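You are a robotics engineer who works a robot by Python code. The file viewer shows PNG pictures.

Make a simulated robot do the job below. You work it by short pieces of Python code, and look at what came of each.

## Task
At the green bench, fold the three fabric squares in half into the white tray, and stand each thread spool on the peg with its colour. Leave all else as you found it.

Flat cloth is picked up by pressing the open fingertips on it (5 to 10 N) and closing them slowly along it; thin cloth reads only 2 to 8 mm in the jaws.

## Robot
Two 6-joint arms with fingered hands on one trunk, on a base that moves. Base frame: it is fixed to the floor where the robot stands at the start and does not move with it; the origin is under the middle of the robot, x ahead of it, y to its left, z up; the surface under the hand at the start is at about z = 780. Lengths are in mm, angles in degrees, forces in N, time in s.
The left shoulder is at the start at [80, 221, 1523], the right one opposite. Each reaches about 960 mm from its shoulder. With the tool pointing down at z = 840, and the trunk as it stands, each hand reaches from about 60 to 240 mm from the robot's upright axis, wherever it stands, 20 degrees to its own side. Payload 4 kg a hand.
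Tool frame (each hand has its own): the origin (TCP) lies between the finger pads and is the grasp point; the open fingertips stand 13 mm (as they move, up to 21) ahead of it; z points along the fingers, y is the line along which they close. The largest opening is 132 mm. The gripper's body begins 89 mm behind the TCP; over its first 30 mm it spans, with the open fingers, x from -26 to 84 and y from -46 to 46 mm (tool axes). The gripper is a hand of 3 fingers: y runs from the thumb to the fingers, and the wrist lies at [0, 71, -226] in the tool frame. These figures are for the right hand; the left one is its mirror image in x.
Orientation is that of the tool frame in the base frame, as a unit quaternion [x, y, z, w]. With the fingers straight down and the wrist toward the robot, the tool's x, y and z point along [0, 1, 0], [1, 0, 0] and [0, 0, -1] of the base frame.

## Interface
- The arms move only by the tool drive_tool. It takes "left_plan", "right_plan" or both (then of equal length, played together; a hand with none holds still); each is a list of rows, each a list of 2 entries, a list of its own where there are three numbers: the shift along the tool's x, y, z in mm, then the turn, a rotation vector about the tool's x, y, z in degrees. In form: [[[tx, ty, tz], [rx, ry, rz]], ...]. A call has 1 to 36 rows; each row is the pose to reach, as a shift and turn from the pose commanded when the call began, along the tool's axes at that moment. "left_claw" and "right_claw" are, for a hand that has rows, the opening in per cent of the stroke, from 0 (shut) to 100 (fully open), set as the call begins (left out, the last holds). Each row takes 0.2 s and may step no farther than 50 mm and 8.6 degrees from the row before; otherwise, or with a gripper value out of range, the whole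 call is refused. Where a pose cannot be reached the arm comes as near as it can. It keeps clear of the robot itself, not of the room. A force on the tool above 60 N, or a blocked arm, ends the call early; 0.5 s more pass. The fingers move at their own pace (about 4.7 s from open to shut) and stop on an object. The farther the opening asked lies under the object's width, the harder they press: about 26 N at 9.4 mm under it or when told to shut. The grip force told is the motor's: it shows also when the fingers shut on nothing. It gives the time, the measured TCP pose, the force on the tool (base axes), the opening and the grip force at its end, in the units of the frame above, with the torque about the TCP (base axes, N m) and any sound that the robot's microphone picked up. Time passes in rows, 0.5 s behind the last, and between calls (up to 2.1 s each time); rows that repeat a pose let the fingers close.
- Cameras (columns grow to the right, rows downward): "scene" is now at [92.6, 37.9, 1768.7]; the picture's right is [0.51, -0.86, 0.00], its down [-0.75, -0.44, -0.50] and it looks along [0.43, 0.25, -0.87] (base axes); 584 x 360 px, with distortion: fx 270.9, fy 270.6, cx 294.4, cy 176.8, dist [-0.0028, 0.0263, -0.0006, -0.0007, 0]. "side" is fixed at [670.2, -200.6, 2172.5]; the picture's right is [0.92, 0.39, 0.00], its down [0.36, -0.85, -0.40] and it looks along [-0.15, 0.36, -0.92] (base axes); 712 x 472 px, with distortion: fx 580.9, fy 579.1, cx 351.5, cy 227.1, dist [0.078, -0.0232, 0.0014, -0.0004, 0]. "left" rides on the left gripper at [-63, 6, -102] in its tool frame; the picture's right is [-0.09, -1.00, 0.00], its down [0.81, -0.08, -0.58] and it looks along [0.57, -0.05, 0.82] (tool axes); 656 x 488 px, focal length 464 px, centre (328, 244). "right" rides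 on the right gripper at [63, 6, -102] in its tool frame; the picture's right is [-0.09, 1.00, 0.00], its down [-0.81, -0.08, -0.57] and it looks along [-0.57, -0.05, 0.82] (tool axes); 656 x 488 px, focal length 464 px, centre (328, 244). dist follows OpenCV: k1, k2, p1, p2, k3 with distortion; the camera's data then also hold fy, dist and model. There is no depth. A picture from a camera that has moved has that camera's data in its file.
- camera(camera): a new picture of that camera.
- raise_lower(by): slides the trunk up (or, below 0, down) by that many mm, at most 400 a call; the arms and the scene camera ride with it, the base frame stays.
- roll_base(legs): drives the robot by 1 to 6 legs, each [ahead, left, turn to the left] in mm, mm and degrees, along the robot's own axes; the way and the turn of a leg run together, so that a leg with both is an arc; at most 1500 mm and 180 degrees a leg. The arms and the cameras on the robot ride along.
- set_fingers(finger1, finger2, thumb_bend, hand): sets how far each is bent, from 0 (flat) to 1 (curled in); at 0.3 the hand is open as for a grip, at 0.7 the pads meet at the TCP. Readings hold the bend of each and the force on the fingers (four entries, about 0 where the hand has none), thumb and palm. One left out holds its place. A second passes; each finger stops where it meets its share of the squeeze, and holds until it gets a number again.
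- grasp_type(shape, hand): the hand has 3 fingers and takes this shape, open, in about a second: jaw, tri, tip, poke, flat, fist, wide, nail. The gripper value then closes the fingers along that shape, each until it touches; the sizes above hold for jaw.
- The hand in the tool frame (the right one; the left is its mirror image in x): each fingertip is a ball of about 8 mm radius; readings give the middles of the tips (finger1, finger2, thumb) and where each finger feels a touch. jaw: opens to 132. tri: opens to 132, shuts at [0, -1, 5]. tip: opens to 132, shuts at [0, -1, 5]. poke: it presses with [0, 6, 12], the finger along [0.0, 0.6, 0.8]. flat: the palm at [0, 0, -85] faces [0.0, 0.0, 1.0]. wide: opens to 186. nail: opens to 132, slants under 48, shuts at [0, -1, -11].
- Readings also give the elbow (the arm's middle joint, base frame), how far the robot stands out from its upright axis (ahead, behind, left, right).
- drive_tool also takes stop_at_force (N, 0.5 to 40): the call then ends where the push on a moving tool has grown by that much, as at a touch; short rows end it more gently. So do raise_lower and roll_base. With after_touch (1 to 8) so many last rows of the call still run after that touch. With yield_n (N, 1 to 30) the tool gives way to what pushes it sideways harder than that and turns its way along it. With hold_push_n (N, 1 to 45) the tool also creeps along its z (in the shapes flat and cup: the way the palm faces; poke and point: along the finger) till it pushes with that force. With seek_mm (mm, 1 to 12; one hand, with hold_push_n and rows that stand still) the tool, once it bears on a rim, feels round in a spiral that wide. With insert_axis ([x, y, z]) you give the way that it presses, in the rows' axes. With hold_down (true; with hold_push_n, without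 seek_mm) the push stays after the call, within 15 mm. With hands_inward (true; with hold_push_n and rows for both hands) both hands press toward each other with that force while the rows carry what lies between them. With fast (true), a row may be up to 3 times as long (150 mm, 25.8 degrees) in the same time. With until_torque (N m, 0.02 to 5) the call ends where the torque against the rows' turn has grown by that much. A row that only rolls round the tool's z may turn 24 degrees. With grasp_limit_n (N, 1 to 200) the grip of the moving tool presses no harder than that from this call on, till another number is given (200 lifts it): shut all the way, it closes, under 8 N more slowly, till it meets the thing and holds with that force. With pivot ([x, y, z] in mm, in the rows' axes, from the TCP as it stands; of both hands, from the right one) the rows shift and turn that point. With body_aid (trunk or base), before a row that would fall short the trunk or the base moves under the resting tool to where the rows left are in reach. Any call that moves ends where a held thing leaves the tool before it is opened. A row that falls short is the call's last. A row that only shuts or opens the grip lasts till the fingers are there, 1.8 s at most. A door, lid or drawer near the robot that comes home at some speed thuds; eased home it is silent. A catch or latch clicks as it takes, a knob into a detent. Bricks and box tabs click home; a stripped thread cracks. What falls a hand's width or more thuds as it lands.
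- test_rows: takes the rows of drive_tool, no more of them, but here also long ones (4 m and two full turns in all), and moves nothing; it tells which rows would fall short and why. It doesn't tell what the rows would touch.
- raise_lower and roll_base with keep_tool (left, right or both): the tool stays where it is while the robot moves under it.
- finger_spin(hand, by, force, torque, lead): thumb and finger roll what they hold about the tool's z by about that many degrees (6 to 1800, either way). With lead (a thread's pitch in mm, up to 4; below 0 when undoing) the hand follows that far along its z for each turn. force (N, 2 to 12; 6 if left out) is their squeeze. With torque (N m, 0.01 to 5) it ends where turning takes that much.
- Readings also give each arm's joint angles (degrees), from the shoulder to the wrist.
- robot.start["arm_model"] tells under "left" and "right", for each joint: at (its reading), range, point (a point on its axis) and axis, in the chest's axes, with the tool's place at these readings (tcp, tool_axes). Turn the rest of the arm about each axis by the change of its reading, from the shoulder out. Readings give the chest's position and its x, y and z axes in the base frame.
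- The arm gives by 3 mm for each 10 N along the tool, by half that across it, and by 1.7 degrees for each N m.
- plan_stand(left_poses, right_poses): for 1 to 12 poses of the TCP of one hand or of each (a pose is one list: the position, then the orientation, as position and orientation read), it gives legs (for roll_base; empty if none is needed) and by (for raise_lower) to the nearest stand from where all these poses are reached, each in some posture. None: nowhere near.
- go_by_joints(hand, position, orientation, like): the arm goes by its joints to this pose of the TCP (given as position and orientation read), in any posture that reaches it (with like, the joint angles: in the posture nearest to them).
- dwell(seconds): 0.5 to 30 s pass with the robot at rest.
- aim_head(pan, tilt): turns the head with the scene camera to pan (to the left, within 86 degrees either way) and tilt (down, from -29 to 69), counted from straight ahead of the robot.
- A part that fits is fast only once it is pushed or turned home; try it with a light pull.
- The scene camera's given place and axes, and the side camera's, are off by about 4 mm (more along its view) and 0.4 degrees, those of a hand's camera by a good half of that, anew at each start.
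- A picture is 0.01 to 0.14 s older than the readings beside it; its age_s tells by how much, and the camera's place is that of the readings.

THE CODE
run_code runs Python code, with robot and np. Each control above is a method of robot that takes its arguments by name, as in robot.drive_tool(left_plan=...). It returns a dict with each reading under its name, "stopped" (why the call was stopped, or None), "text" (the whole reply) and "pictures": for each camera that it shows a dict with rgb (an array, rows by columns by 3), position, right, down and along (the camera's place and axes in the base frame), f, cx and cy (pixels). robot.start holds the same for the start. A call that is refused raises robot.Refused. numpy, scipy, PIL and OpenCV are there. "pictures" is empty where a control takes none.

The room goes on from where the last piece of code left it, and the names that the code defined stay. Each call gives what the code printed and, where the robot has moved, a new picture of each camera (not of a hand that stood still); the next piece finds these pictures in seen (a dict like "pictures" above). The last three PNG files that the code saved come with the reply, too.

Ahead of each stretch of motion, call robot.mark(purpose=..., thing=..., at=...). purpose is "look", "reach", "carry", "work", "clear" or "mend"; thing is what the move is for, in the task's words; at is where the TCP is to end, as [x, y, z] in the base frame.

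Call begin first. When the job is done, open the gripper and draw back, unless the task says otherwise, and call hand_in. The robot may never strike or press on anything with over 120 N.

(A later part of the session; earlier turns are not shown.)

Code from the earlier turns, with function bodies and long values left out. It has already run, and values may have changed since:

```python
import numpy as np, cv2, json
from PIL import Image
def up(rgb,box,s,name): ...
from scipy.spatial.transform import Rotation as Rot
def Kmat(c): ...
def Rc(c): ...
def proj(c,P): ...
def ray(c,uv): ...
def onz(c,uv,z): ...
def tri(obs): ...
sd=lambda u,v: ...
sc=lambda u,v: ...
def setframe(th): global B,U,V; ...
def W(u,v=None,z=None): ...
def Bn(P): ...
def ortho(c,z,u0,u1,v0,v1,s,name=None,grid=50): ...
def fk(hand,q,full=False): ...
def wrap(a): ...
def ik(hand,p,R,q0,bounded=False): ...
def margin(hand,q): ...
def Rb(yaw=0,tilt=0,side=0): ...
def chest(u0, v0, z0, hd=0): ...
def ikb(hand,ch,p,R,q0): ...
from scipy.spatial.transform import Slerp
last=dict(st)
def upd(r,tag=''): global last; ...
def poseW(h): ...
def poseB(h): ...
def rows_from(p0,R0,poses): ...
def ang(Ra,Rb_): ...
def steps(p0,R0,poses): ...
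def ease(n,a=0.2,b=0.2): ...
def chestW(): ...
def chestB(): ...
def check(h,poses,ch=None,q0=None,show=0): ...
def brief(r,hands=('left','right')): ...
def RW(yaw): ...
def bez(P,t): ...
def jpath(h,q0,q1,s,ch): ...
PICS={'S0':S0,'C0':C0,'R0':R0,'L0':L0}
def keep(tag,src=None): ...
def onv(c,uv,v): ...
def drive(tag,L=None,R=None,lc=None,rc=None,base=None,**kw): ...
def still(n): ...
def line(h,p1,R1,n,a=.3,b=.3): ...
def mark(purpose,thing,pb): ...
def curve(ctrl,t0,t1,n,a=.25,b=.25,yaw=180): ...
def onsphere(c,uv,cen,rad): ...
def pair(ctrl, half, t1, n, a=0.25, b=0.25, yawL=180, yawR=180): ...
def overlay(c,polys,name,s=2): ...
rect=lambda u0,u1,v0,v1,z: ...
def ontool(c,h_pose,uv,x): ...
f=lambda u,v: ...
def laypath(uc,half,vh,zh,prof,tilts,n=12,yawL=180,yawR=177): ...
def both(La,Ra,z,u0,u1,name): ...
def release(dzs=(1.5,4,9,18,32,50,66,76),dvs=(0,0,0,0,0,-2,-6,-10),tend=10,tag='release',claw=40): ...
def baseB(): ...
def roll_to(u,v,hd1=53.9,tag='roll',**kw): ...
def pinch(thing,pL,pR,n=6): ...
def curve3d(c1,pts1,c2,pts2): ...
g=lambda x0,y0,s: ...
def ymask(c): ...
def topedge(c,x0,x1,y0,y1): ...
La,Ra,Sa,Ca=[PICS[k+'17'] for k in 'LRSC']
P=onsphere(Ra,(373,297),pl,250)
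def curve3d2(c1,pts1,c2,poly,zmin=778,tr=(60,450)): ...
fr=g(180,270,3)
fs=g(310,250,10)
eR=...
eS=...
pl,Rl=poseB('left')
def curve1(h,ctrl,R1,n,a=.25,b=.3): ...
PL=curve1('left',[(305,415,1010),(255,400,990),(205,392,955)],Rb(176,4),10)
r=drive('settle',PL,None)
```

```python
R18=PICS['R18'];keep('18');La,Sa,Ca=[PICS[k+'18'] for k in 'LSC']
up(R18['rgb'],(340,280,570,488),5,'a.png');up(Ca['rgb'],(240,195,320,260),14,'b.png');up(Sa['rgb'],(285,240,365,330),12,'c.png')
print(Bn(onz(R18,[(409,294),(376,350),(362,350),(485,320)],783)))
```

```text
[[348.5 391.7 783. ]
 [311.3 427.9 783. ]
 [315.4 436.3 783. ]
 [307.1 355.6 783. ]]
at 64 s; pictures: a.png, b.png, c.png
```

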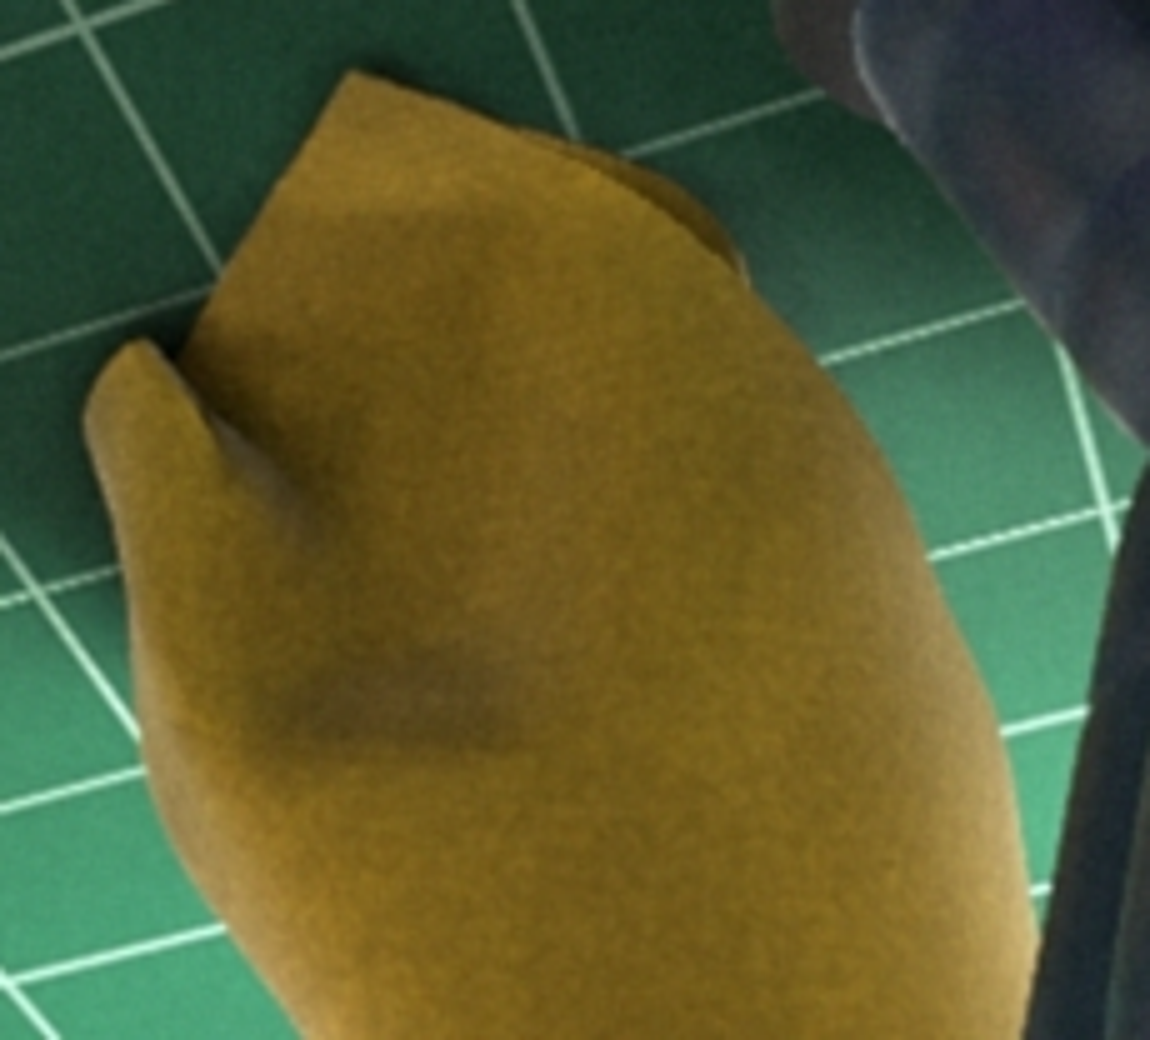

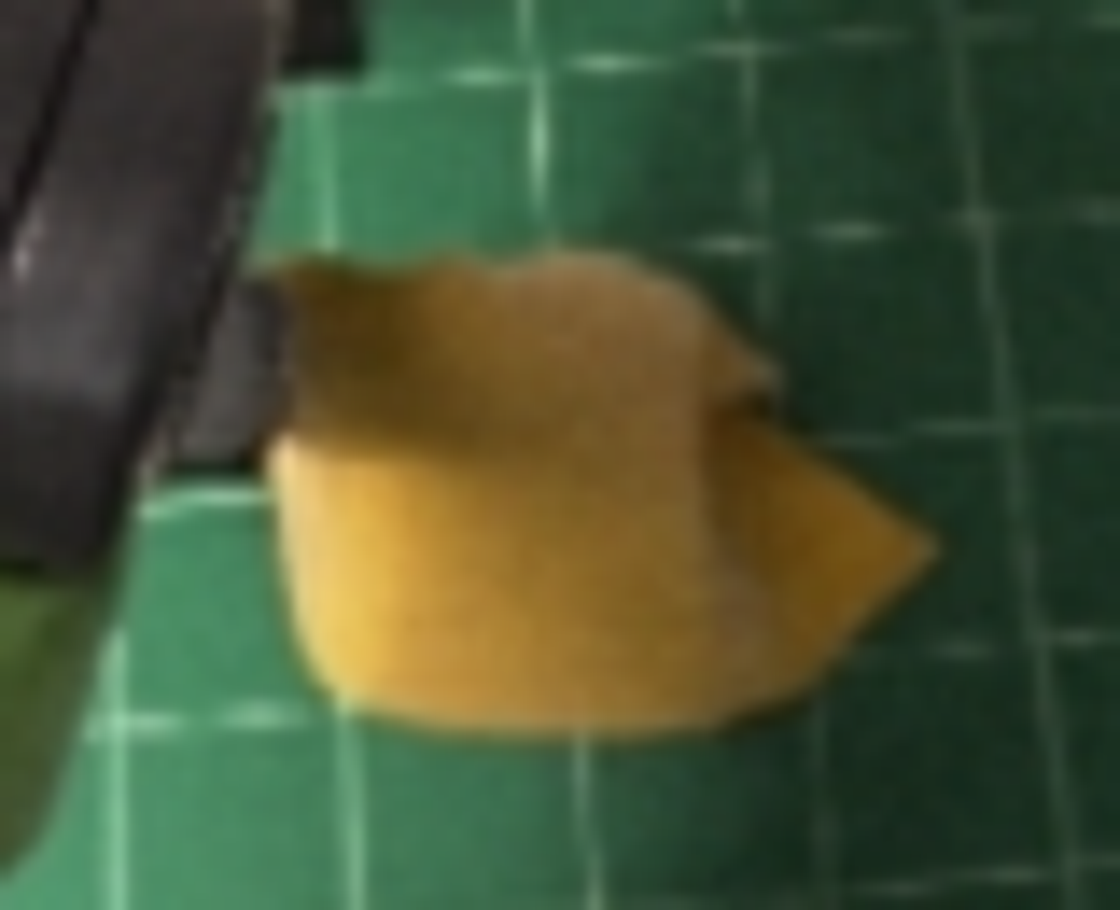

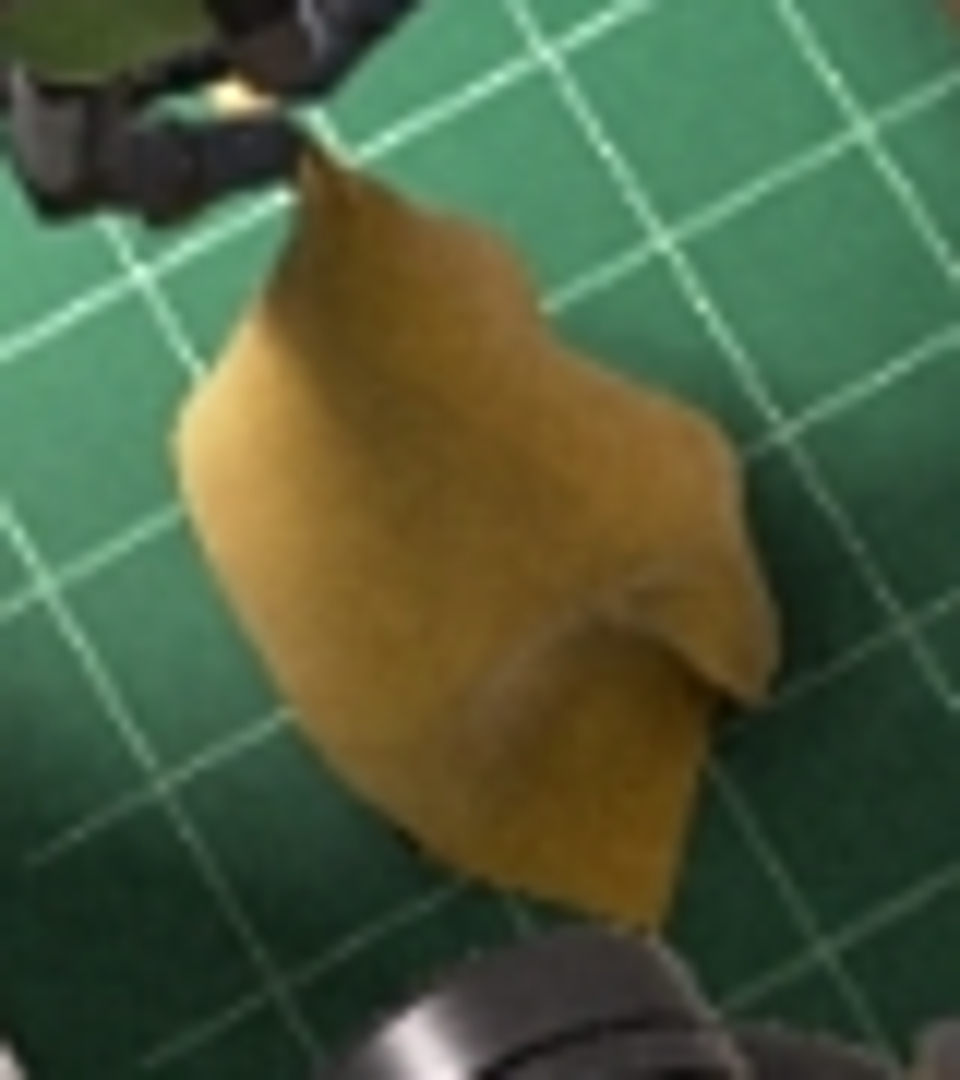

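```python
Sx=dict(Sa);Sx['position']=Sa['position']+W(6,0,0)
fr=g(340,280,5);fs=g(285,240,12);fc=g(240,195,14)
for nm,a,b,c in [('corner',fr(352,70),fs(660,938),fc(940,548)),('tip',fr(142,340),fs(762,705),fc(778,398)),('tipfar',fr(85,415),fs(780,650),fc(775,375)),('knee',fr(170,830),fs(720,430),fc(640,258)),('valley',fr(315,550),fs(615,610),fc(705,400))]:
    P,e=tri([(R18,np.array(a)),(Sx,np.array(b))]);P2,e2=tri([(R18,np.array(a)),(Ca,np.array(c))]);print(nm,Bn(P),e,Bn(P2),e2,proj(La,P))
up(La['rgb'],(220,60,450,320),4,'a.png')
```

```text
corner [343.8 392.4 777.8] [array([-0.8,  0.3]), array([-0.2,  0.1])] [346.5 392.  781.2] [array([-0.9,  0.8]), array([0.1, 0.2])] [[306.7 252.6]]
tip [312.7 434.3 779.9] [array([-2. ,  0.4]), array([-0.5,  0.2])] [314.7 431.4 781.6] [array([ 1. , -0.8]), array([-0. , -0.3])] [[366.2 217.9]]
tipfar [305.7 444.3 783.2] [array([-0.,  0.]), array([-0.,  0.])] [314.3 437.3 789.4] [array([ 5.3, -3.7]), array([-0.1, -1.4])] [[381.9 211.7]]
knee [269.5 451.1 822.1] [array([-1.2,  0.2]), array([-0.3,  0.1])] [286.5 444.1 833. ] [array([ 0.4, -0.3]), array([-0. , -0.1])] [[410.4 192.5]]
valley [285.4 419.1 799.1] [array([ 2.6, -0.6]), array([ 0.7, -0.3])] [298.  418.9 809.3] [array([-1.5,  1.2]), array([0.1, 0.4])] [[350.1 197.5]]
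at 64 s; pictures: a.png
```

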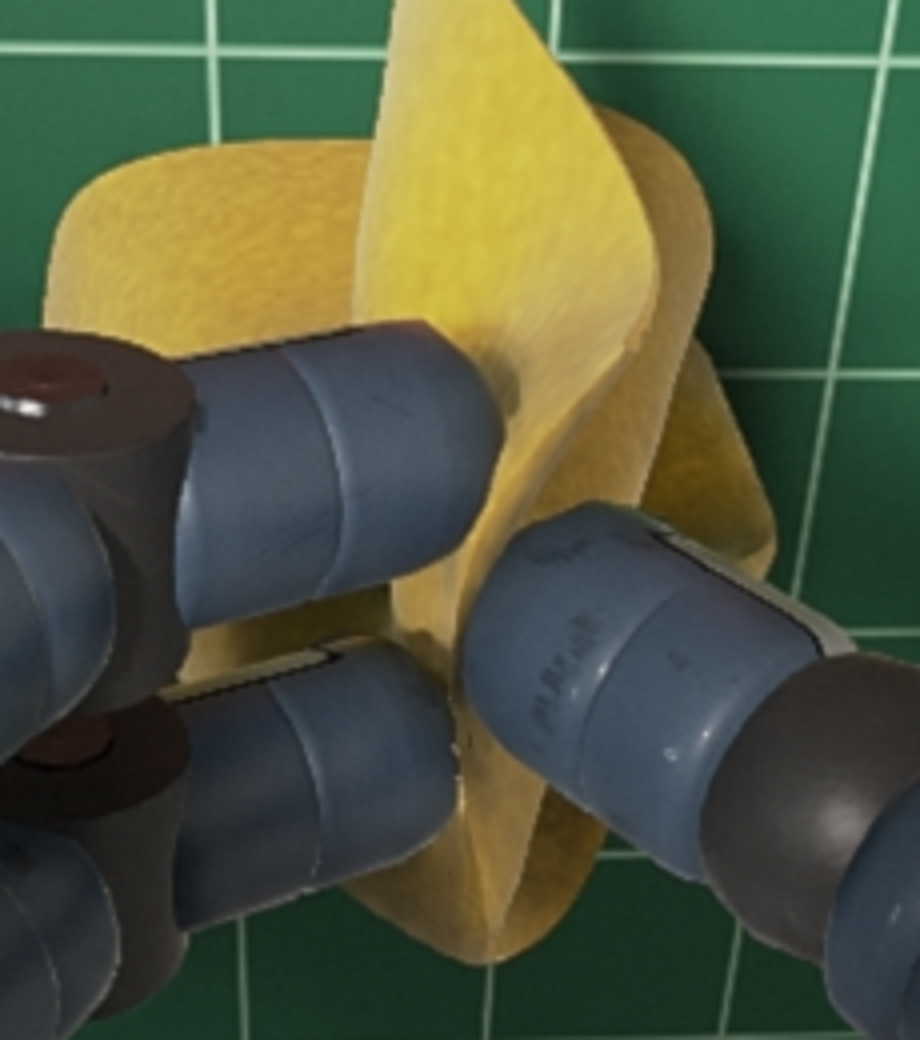

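```python
PL=curve1('left',[(160,400,915),(125,420,880),(108,428,852)],Rb(180,0),9)
PR=line('right',(365,412,885),Rb(176,0),9)
print(check('left',PL)[:2],check('right',PR)[:2])
mark('mend','yellow fabric square',PL[-1][0])
r=drive('stretch',PL,PR);brief(r)
```

```text
(np.float64(1.5), np.float64(0.0)) (np.float64(6.9), np.float64(0.0))
stopped: None t 66.0 base [225.2, -157.1, 53.1] chest z 1323.1
left [108.5 428.9 852. ] z [   0.    0. -100.] yaw 179.7 F [ 0.2 -0.1 -0.3] w 12.6 grip 26.1 q [-10.7, -12.9, 0.0, 131.2, -7.0, -78.7, -170.2]
right [364.1 412.4 885.2] z [   0.    0. -100.] yaw 175.7 F [ 0.5 -0.  -0.2] w 55.5 grip 0.2 q [-29.0, -7.7, 0.0, 132.6, -20.6, -89.4, -153.7]
at 66 s; pictures: scene, right, left, side
```

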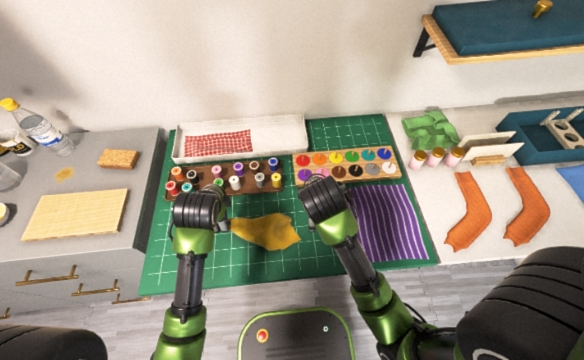

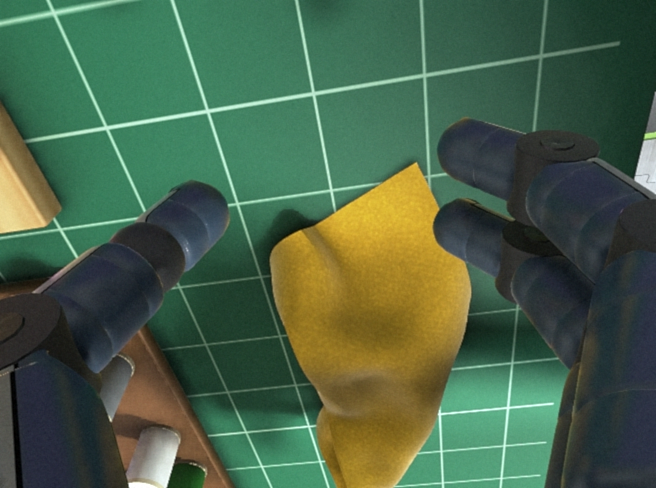

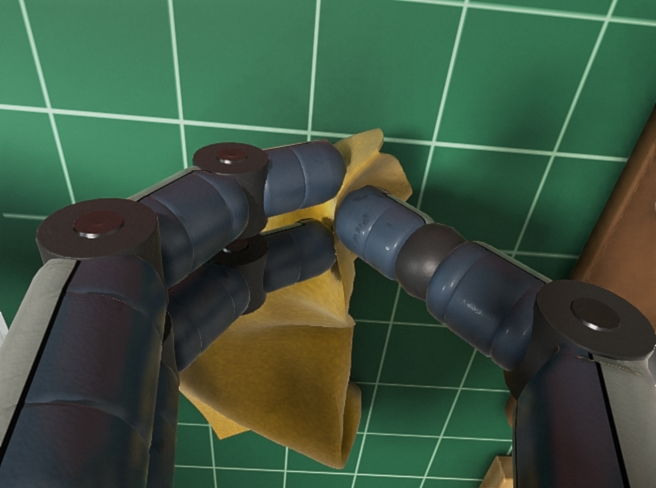

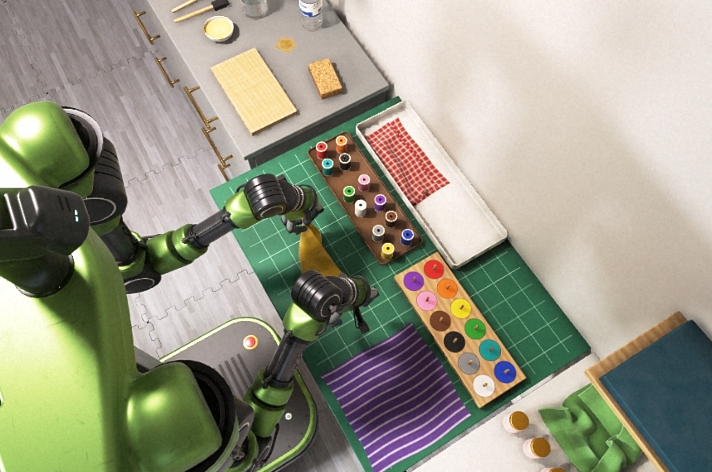

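```python
keep('19');La,Ra,Sa,Ca=[PICS[k+'19'] for k in 'LRSC']
up(Ra['rgb'],(250,150,490,440),4,'a.png');up(La['rgb'],(170,270,390,488),5,'b.png');up(Ca['rgb'],(220,195,320,260),12,'c.png')
print(Bn(onz(Ra,[(417,162),(315,226),(272,255),(300,231)],782)));print(Bn(onz(La,[(219,440),(338,468),(359,390),(250,430)],782)))
```

```text
[[325.5 376.5 782. ]
 [297.6 431.3 782. ]
 [282.9 458.  782. ]
 [295.8 439.7 782. ]]
[[326.5 377.2 782. ]
 [353.4 457.3 782. ]
 [268.1 461.  782. ]
 [313.6 397.3 782. ]]
at 66 s; pictures: a.png, b.png, c.png
```

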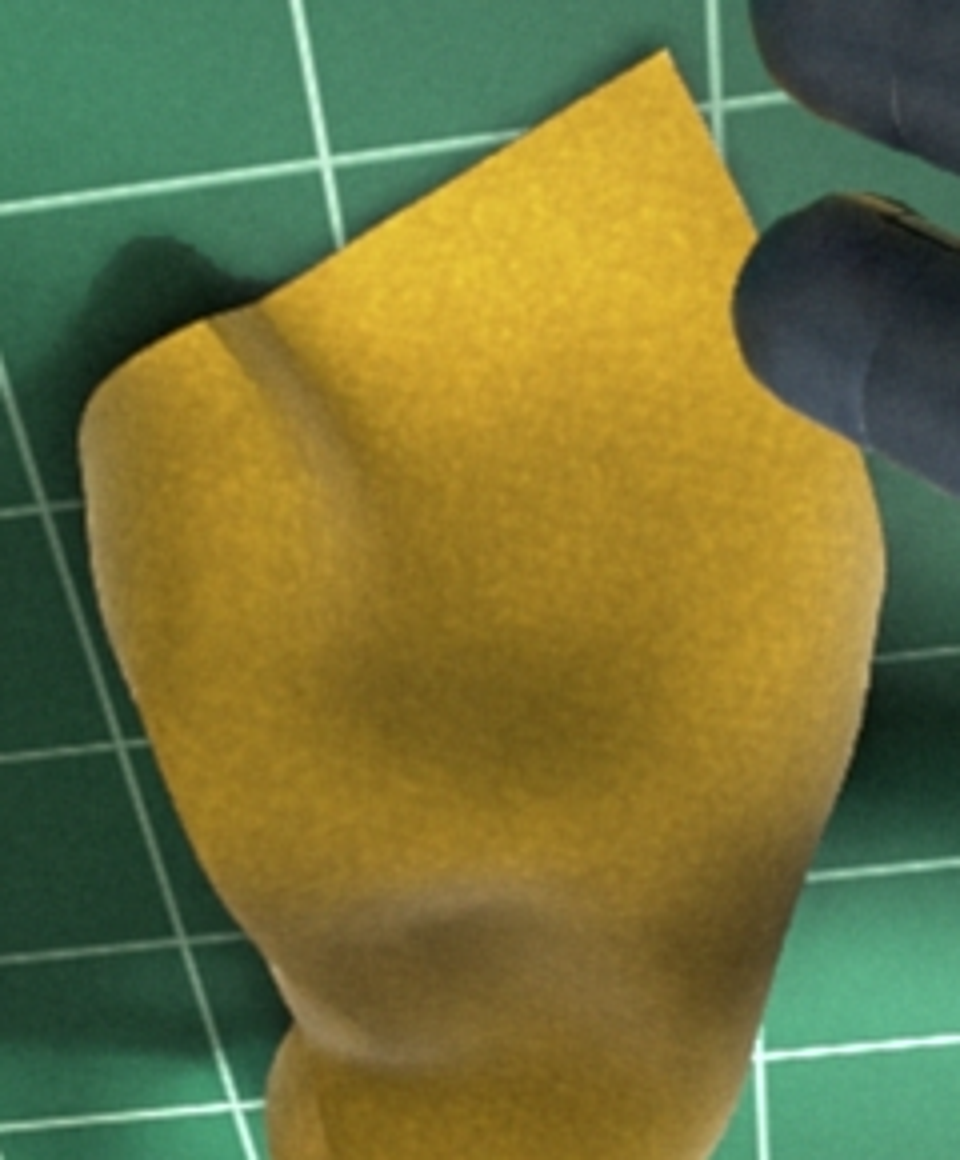

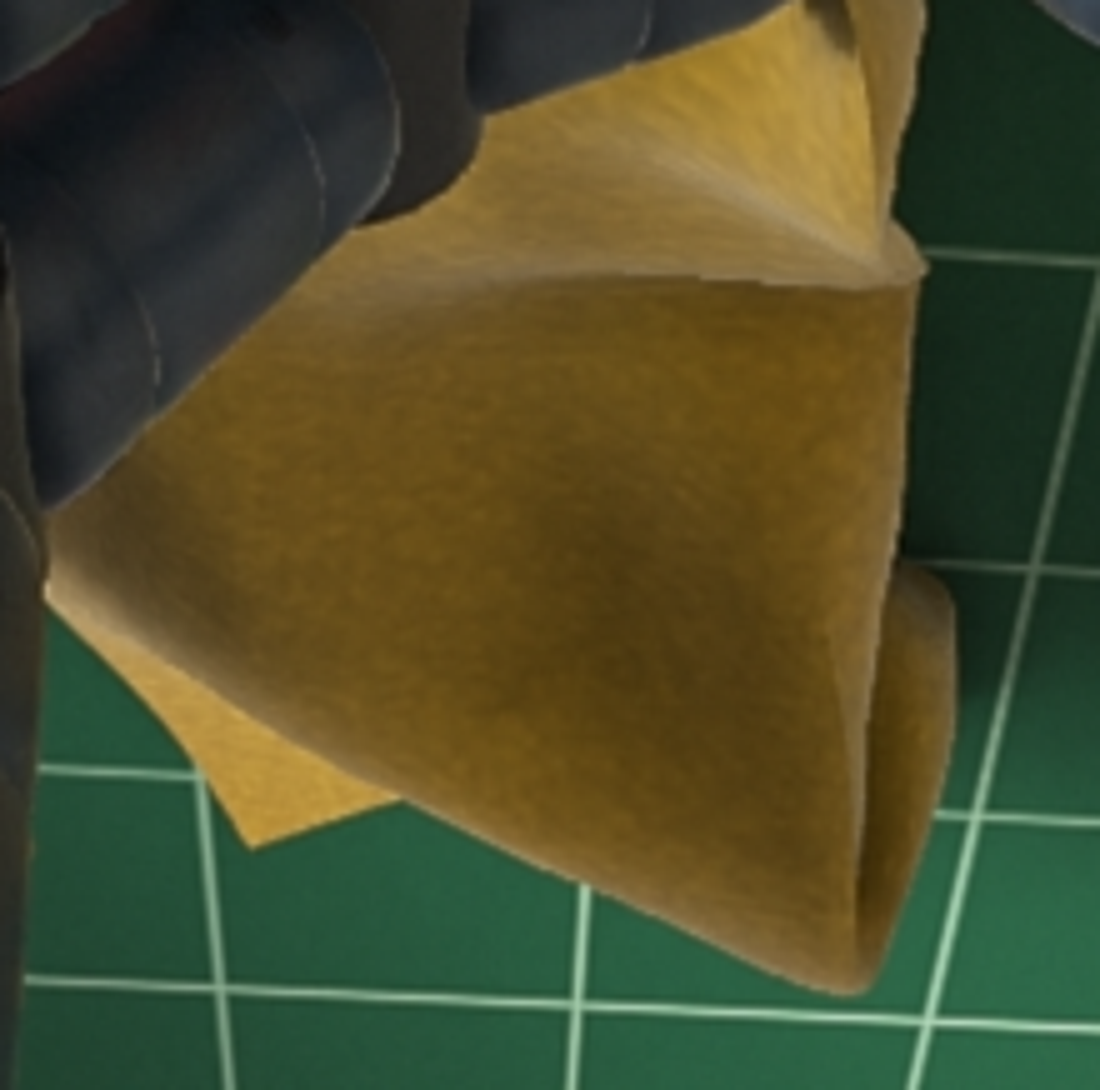

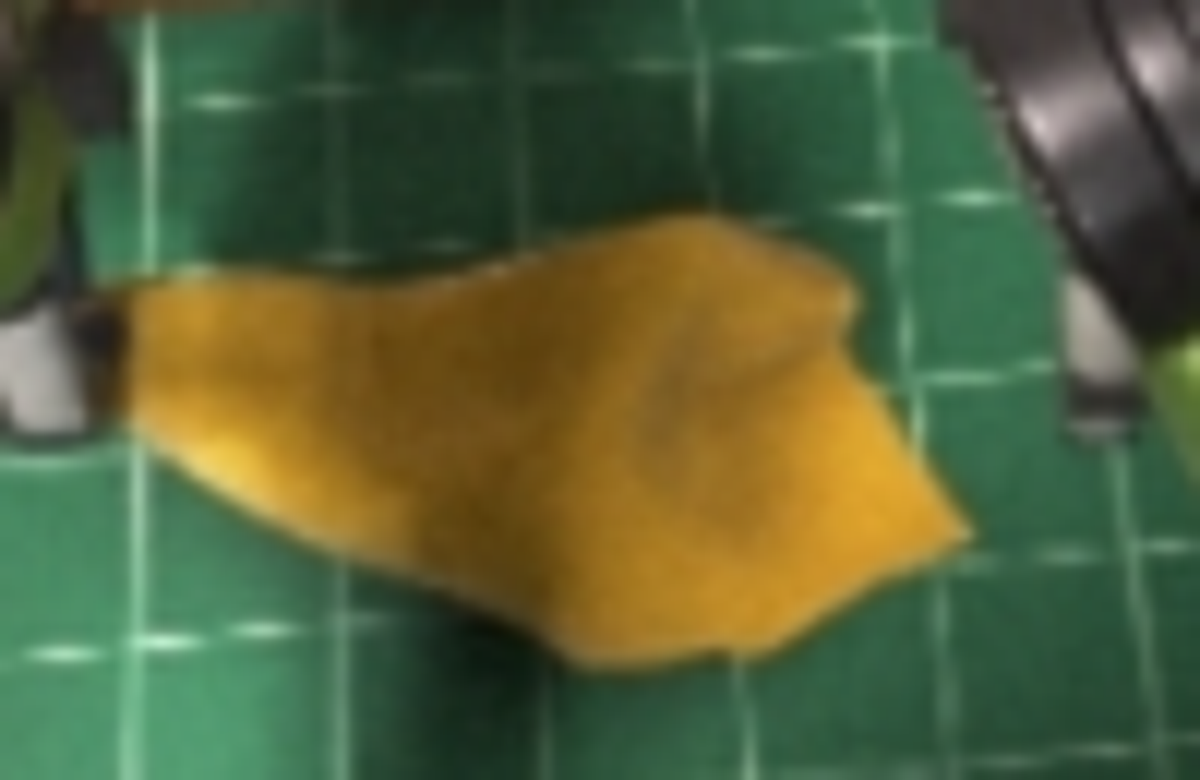

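```python
fl=g(170,270,5);fc=g(220,195,12);fr=g(250,150,4)
eL=[fl(915,300),fl(905,450),fl(890,600),fl(865,750),fl(857,850),fl(855,950),fl(845,993)]
eC=[fc(130,290),fc(250,270),fc(400,290),fc(520,258),fc(600,232),fc(700,213),fc(780,238),fc(850,275)]
res=curve3d2(La,eL,Ca,eC);print(res);print(proj(Ra,W(res[:,:3])))
eR=[fr(82,420),fr(95,560),fr(135,700),fr(190,840),fr(250,940),fr(295,1015)]
print(curve3d2(Ra,eR,Ca,eC))
# hump's skyline seen from the left camera against the head camera's sheen line
for a,b in [(fl(845,993),fc(700,225)),(fl(50,590),fc(580,660))]:
    P,e=tri([(La,np.array(a)),(Ca,np.array(b))]);print(Bn(P),e,proj(Ra,P))
up(Sa['rgb'],(280,210,370,300),11,'a.png')
```

```text
[[193.5 447.2 807.2   0.  254.9 218.1]
 [208.5 447.9 811.4   0.1 259.8 216.9]
 [221.5 447.8 818.    0.  263.8 215.7]
 [294.1 454.1 784.4   0.  287.9 216.2]
 [241.3 446.5 830.9   0.  270.1 213.8]
 [256.8 447.9 831.6   0.  275.3 212.8]
 [267.9 448.1 829.8   0.  279.  212.7]]
[[319.3 393.6]
 [313.5 383.6]
 [309.1 378.5]
 [273.8 240. ]
 [303.3 373.6]
 [294.2 354.5]
 [289.3 336.1]]
[[287.5 457.3 787.9   0.  285.7 215. ]
 [275.6 456.8 802.9   0.  281.8 213.5]
 [268.4 451.5 822.    0.1 279.3 212.7]
 [258.6 445.7 836.7   0.  275.8 212.7]
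 [224.8 445.2 825.1   0.  264.7 215.4]
 [219.9 439.8 834.1   0.  262.9 216. ]]
[264.5 446.8 831.2] [array([-1.8, -1. ]), array([ 0. , -0.3])] [[293.2 342.9]]
[233.1 357.7 806.9] [array([-19.9, -12.1]), array([ 1.5, -3.8])] [[468.5 330.7]]
at 66 s; pictures: a.png
```

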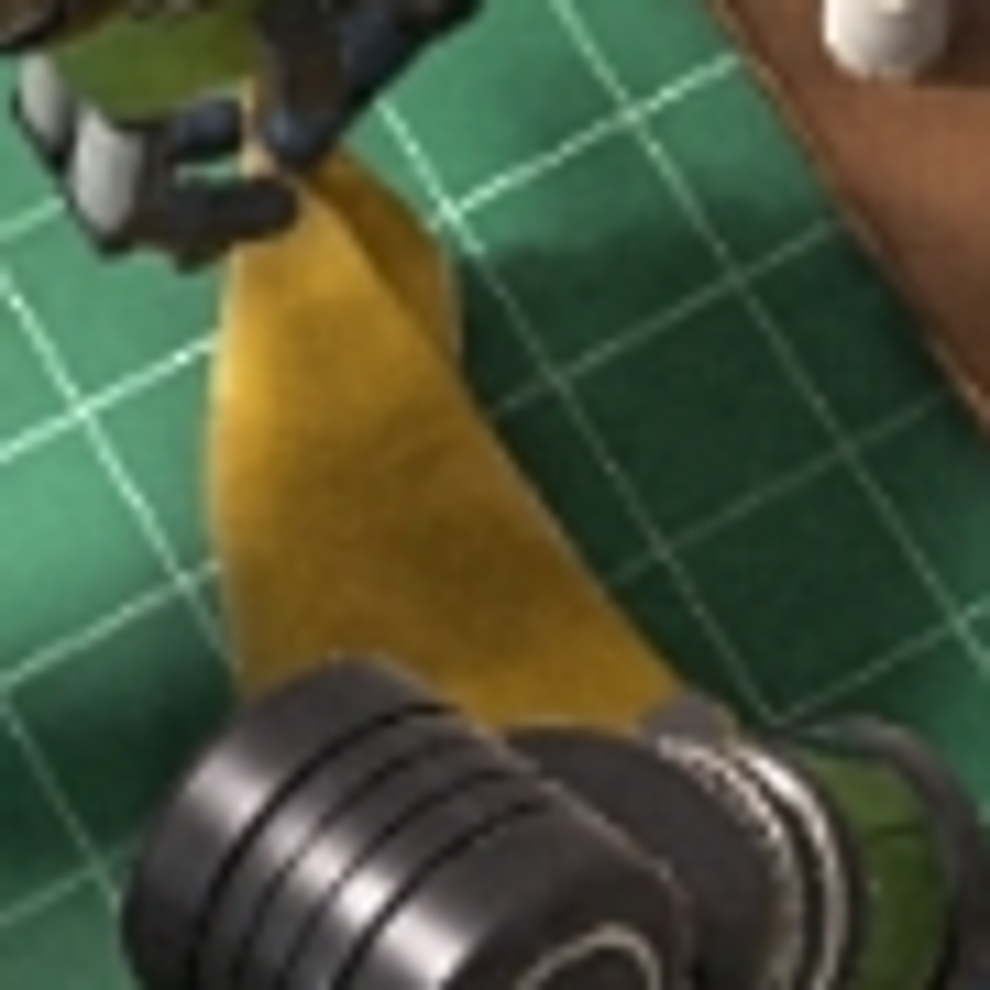

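```python
PR=curve1('right',[(290,436,885),(263,441,875),(263,441,812)],Rb(180,0),9)
print(check('right',PR)[:2])
mark('mend','yellow fabric square',PR[-1][0])
r=drive('straddle',None,PR);brief(r)
PICS['R20']=robot.camera(camera='right')['pictures']['right'];Image.fromarray(PICS['R20']['rgb']).save('a.png')
if not r['stopped']:
    r=upd(robot.drive_tool(right_plan=still(3),right_claw=0),'close');brief(r);print(r['right_fingertips'])
```

```text
(np.float64(15.9), np.float64(0.0))
stopped: None t 69.0 base [225.2, -157.1, 53.1] chest z 1323.1
left [108.3 428.9 852. ] z [   0.    0. -100.] yaw 179.7 F [ 0.8 -0.1 -0.2] w 12.6 grip 26.4 q [-10.8, -12.9, 0.0, 131.2, -7.1, -78.7, -170.2]
right [263.7 441.  812.5] z [  -0.   -0. -100.] yaw 179.9 F [ 0.3 -0.2  0.3] w 55.5 grip 0.0 q [-39.6, -0.5, 0.0, 112.2, -24.2, -79.6, -143.1]
stopped: None t 72.3 base [225.2, -157.1, 53.1] chest z 1323.1
left [108.3 428.9 852. ] z [   0.    0. -100.] yaw 179.7 F [ 0.7 -0.4 -0.3] w 12.6 grip 25.5 q [-10.8, -12.9, 0.0, 131.2, -7.1, -78.7, -170.2]
right [263.6 441.1 812.7] z [  -1.   -0. -100.] yaw 179.9 F [ 0.5 -0.   0.3] w 0.0 grip 25.8 q [-39.6, -0.5, 0.0, 112.2, -24.2, -79.6, -143.2]
[[12.5, 4.7, 7.9], [-11.6, 4.8, 6.0], [-0.9, -5.9, 4.9]]
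at 72 s; pictures: scene, right, side, a.png
```

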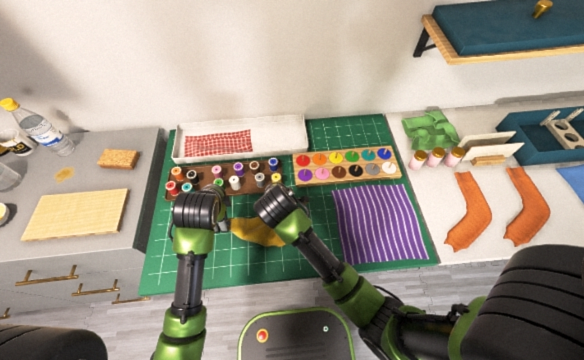

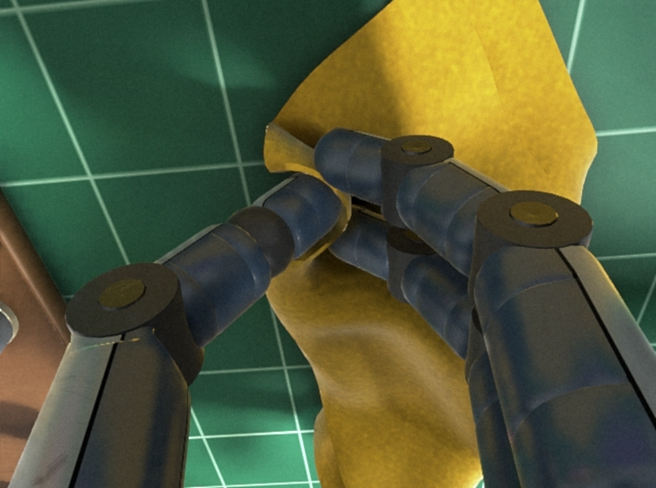

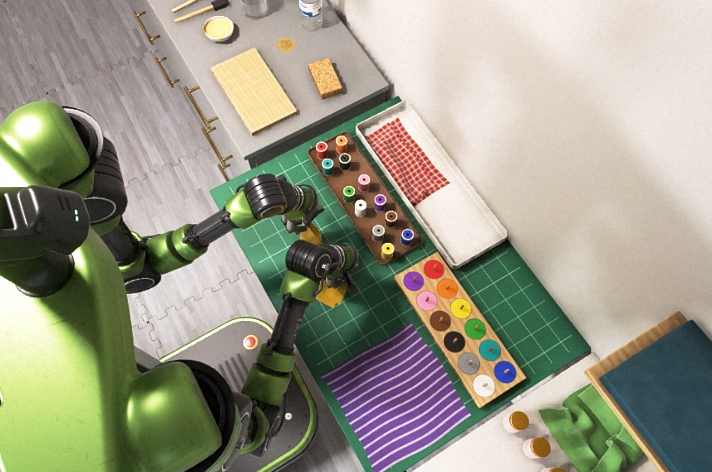

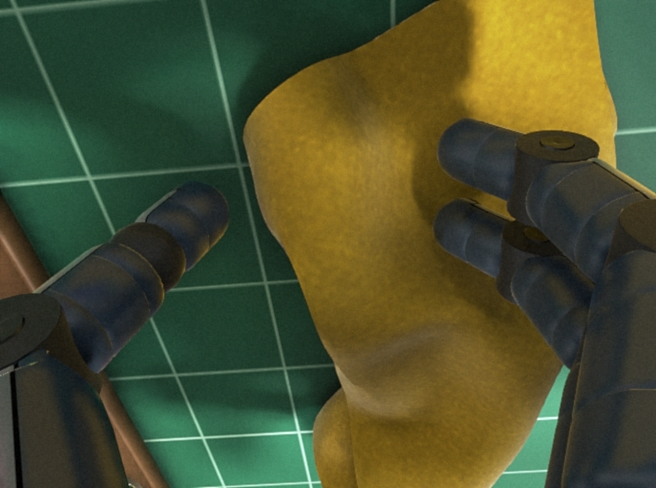

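```python
keep('21');up(PICS['R21']['rgb'],(220,90,420,330),5,'a.png');print(last['text'])
```

```text
clock: 72.3
left_position: [340.2, 282.7, 852.0]
left_orientation: [0.95, -0.312, 0.001, -0.001]
left_force: [0.3, -0.7, -0.3]
left_mean force: [0.31, -0.47, -0.14]
left_ft_torque: [0.11, 0.04, 0.02]
left_gripper_width: 12.6
left_finger_force: 25.5
left_shape: jaw
left_bend: [0.72, 0.72, 0.67]
left_finger forces: [0.0, 0.0, 0.0, 0.0, 0.0, 0.0]
left_fingertips: [[-12.1, 5.1, 2.3], [11.9, 6.0, 2.3], [-0.4, -9.0, 0.4]]
left_joint angles: [-10.8, -12.9, 0.0, 131.2, -7.1, -78.7, -170.2]
left_elbow: [62.0, 8.0, 949.0]
right_position: [472.9, 201.1, 812.7]
right_orientation: [0.951, -0.311, -0.003, 0.001]
right_force: [0.4, -0.3, 0.3]
right_mean force: [0.21, -0.1, 0.01]
right_ft_torque: [0.07, 0.06, 0.02]
right_gripper_width: 0.0
right_finger_force: 25.8
right_shape: jaw
right_bend: [0.71, 0.71, 0.7]
right_finger forces: [0.0, 0.0, 0.1, 0.0, 0.0, 0.1]
right_fingertips: [[12.5, 4.7, 7.9], [-11.6, 4.8, 6.0], [-0.9, -5.9, 4.9]]
right_joint angles: [-39.6, -0.5, 0.0, 112.2, -24.2, -79.6, -143.2]
right_elbow: [449.0, -189.0, 948.0]
right joints allow a turn about the tool's z of: [60.0, -20.0]
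trunk travel left (down, up): [-576.0, 264.0]
robot x, y, heading: [225.2, -157.1, 53.1]
stands out: [480.0, 290.0, 300.0, 320.0]
chest position: [226.9, -154.4, 1323.1]
chest axes: [[0.5959, 0.803, -0.0013], [-0.803, 0.5959, -0.0004], [0.0005, 0.0013, 1.0]]
head pan, tilt: [-4.9, 57.9]
at 72 s; pictures: a.png
```

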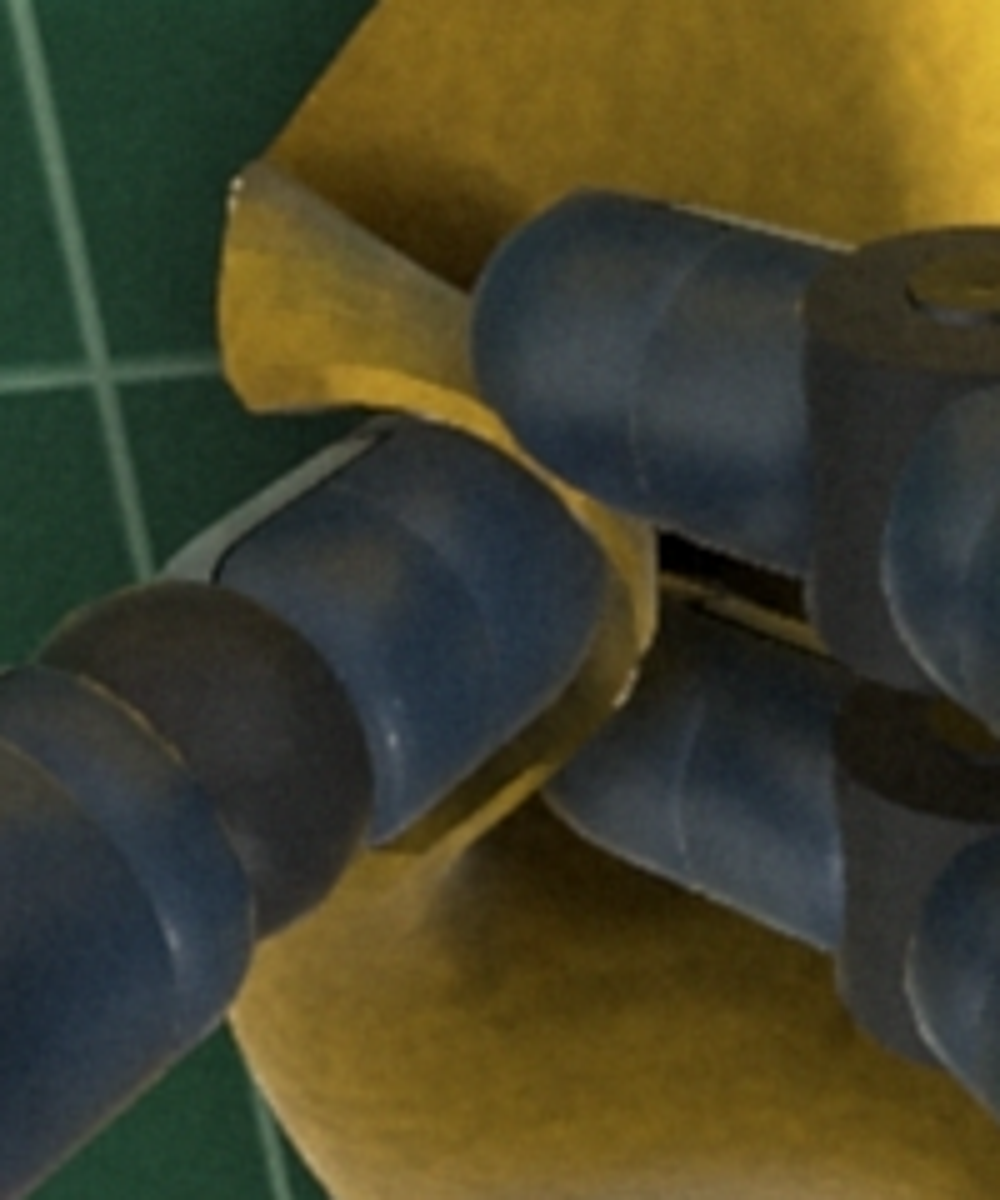

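```python
PL,PR=pair([(200,432,900),(235,425,955),(245,420,975)],86,0,10,yawR=180)
print(check('left',PL)[:2],check('right',PR)[:2],[round(np.linalg.norm(a[0]-b[0]),1) for a,b in zip(PL,PR)])
mark('mend','yellow fabric square',PR[-1][0])
r=drive('lift',PL,PR);brief(r)
```

```text
(np.float64(1.4), np.float64(0.0)) (np.float64(9.2), np.float64(0.0)) [np.float64(161.3), np.float64(162.3), np.float64(163.2), np.float64(163.9), np.float64(164.8), np.float64(165.9), np.float64(167.4), np.float64(169.4), np.float64(171.1), np.float64(172.0)]
stopped: None t 75.0 base [225.2, -157.1, 53.1] chest z 1323.1
left [159.1 419.8 975.2] z [   0.    0. -100.] yaw 179.7 F [ 0.4 -0.1  0. ] w 12.6 grip 26.1 q [-21.5, 0.9, 0.0, 142.6, -14.2, -104.9, -166.8]
right [330.9 419.8 975. ] z [   0.   -0. -100.] yaw -179.6 F [-0.5 -0.1 -0.7] w 0.0 grip 25.7 q [-32.7, 5.2, 0.0, 137.3, -20.7, -106.0, -160.6]
at 75 s; pictures: scene, right, left, side
```

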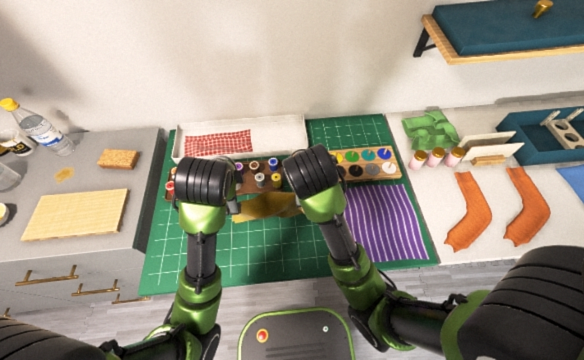

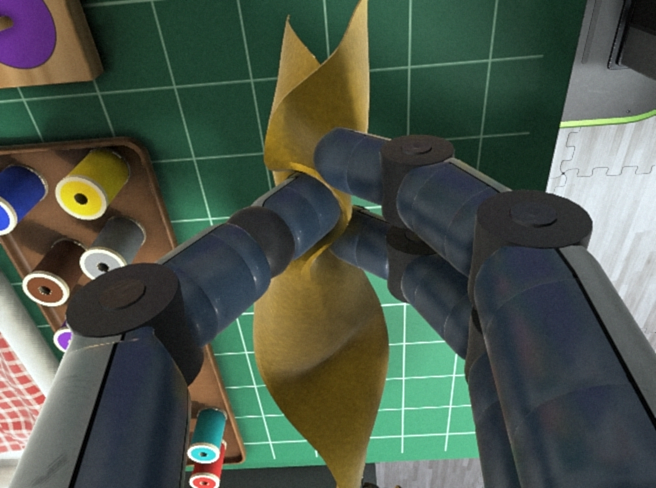

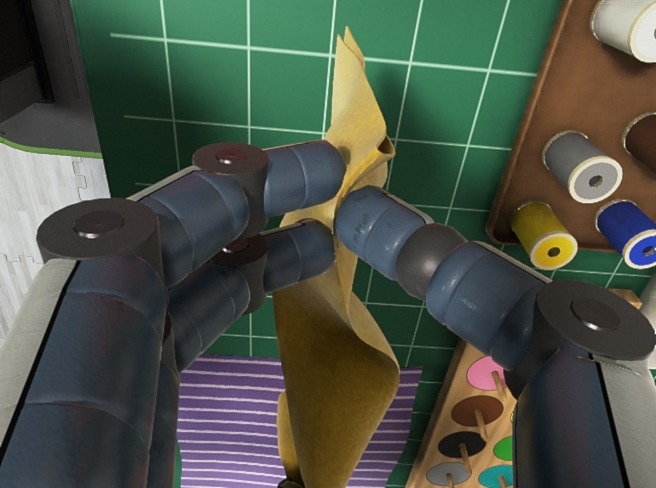

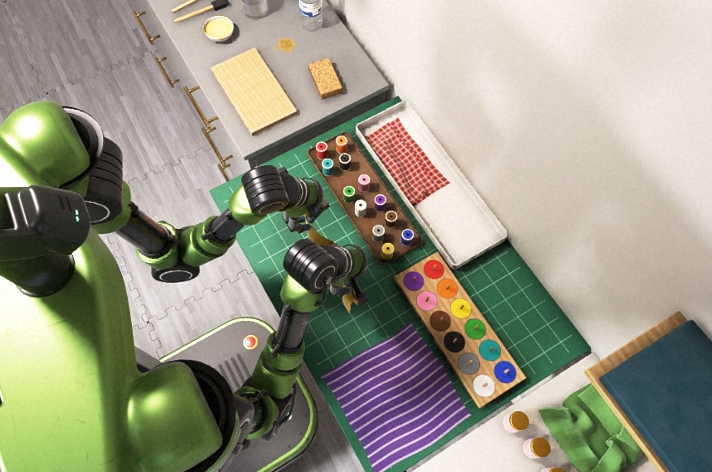

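```python
keep('22')
pr,Rr=poseB('right')
mark('mend','yellow fabric square',pr+[22,0,0])
r=drive('spread',None,line('right',pr+[22,0,0],Rr,4));brief(r)
PICS['L23']=robot.camera(camera='left')['pictures']['left'];Image.fromarray(PICS['L23']['rgb']).save('a.png')
```

```text
stopped: None t 76.6 base [225.2, -157.1, 53.1] chest z 1323.1
left [159.2 420.  975.1] z [   0.    0. -100.] yaw 179.7 F [ 0.8 -0.2 -0.3] w 12.6 grip 26.2 q [-21.5, 0.9, 0.0, 142.6, -14.2, -104.8, -166.8]
right [352.5 420.  974.7] z [   0.   -0. -100.] yaw -179.6 F [-0.9 -0.3 -0.4] w 0.0 grip 26.0 q [-29.2, 3.8, 0.0, 139.1, -18.5, -105.6, -162.8]
at 77 s; pictures: scene, right, side, a.png
```

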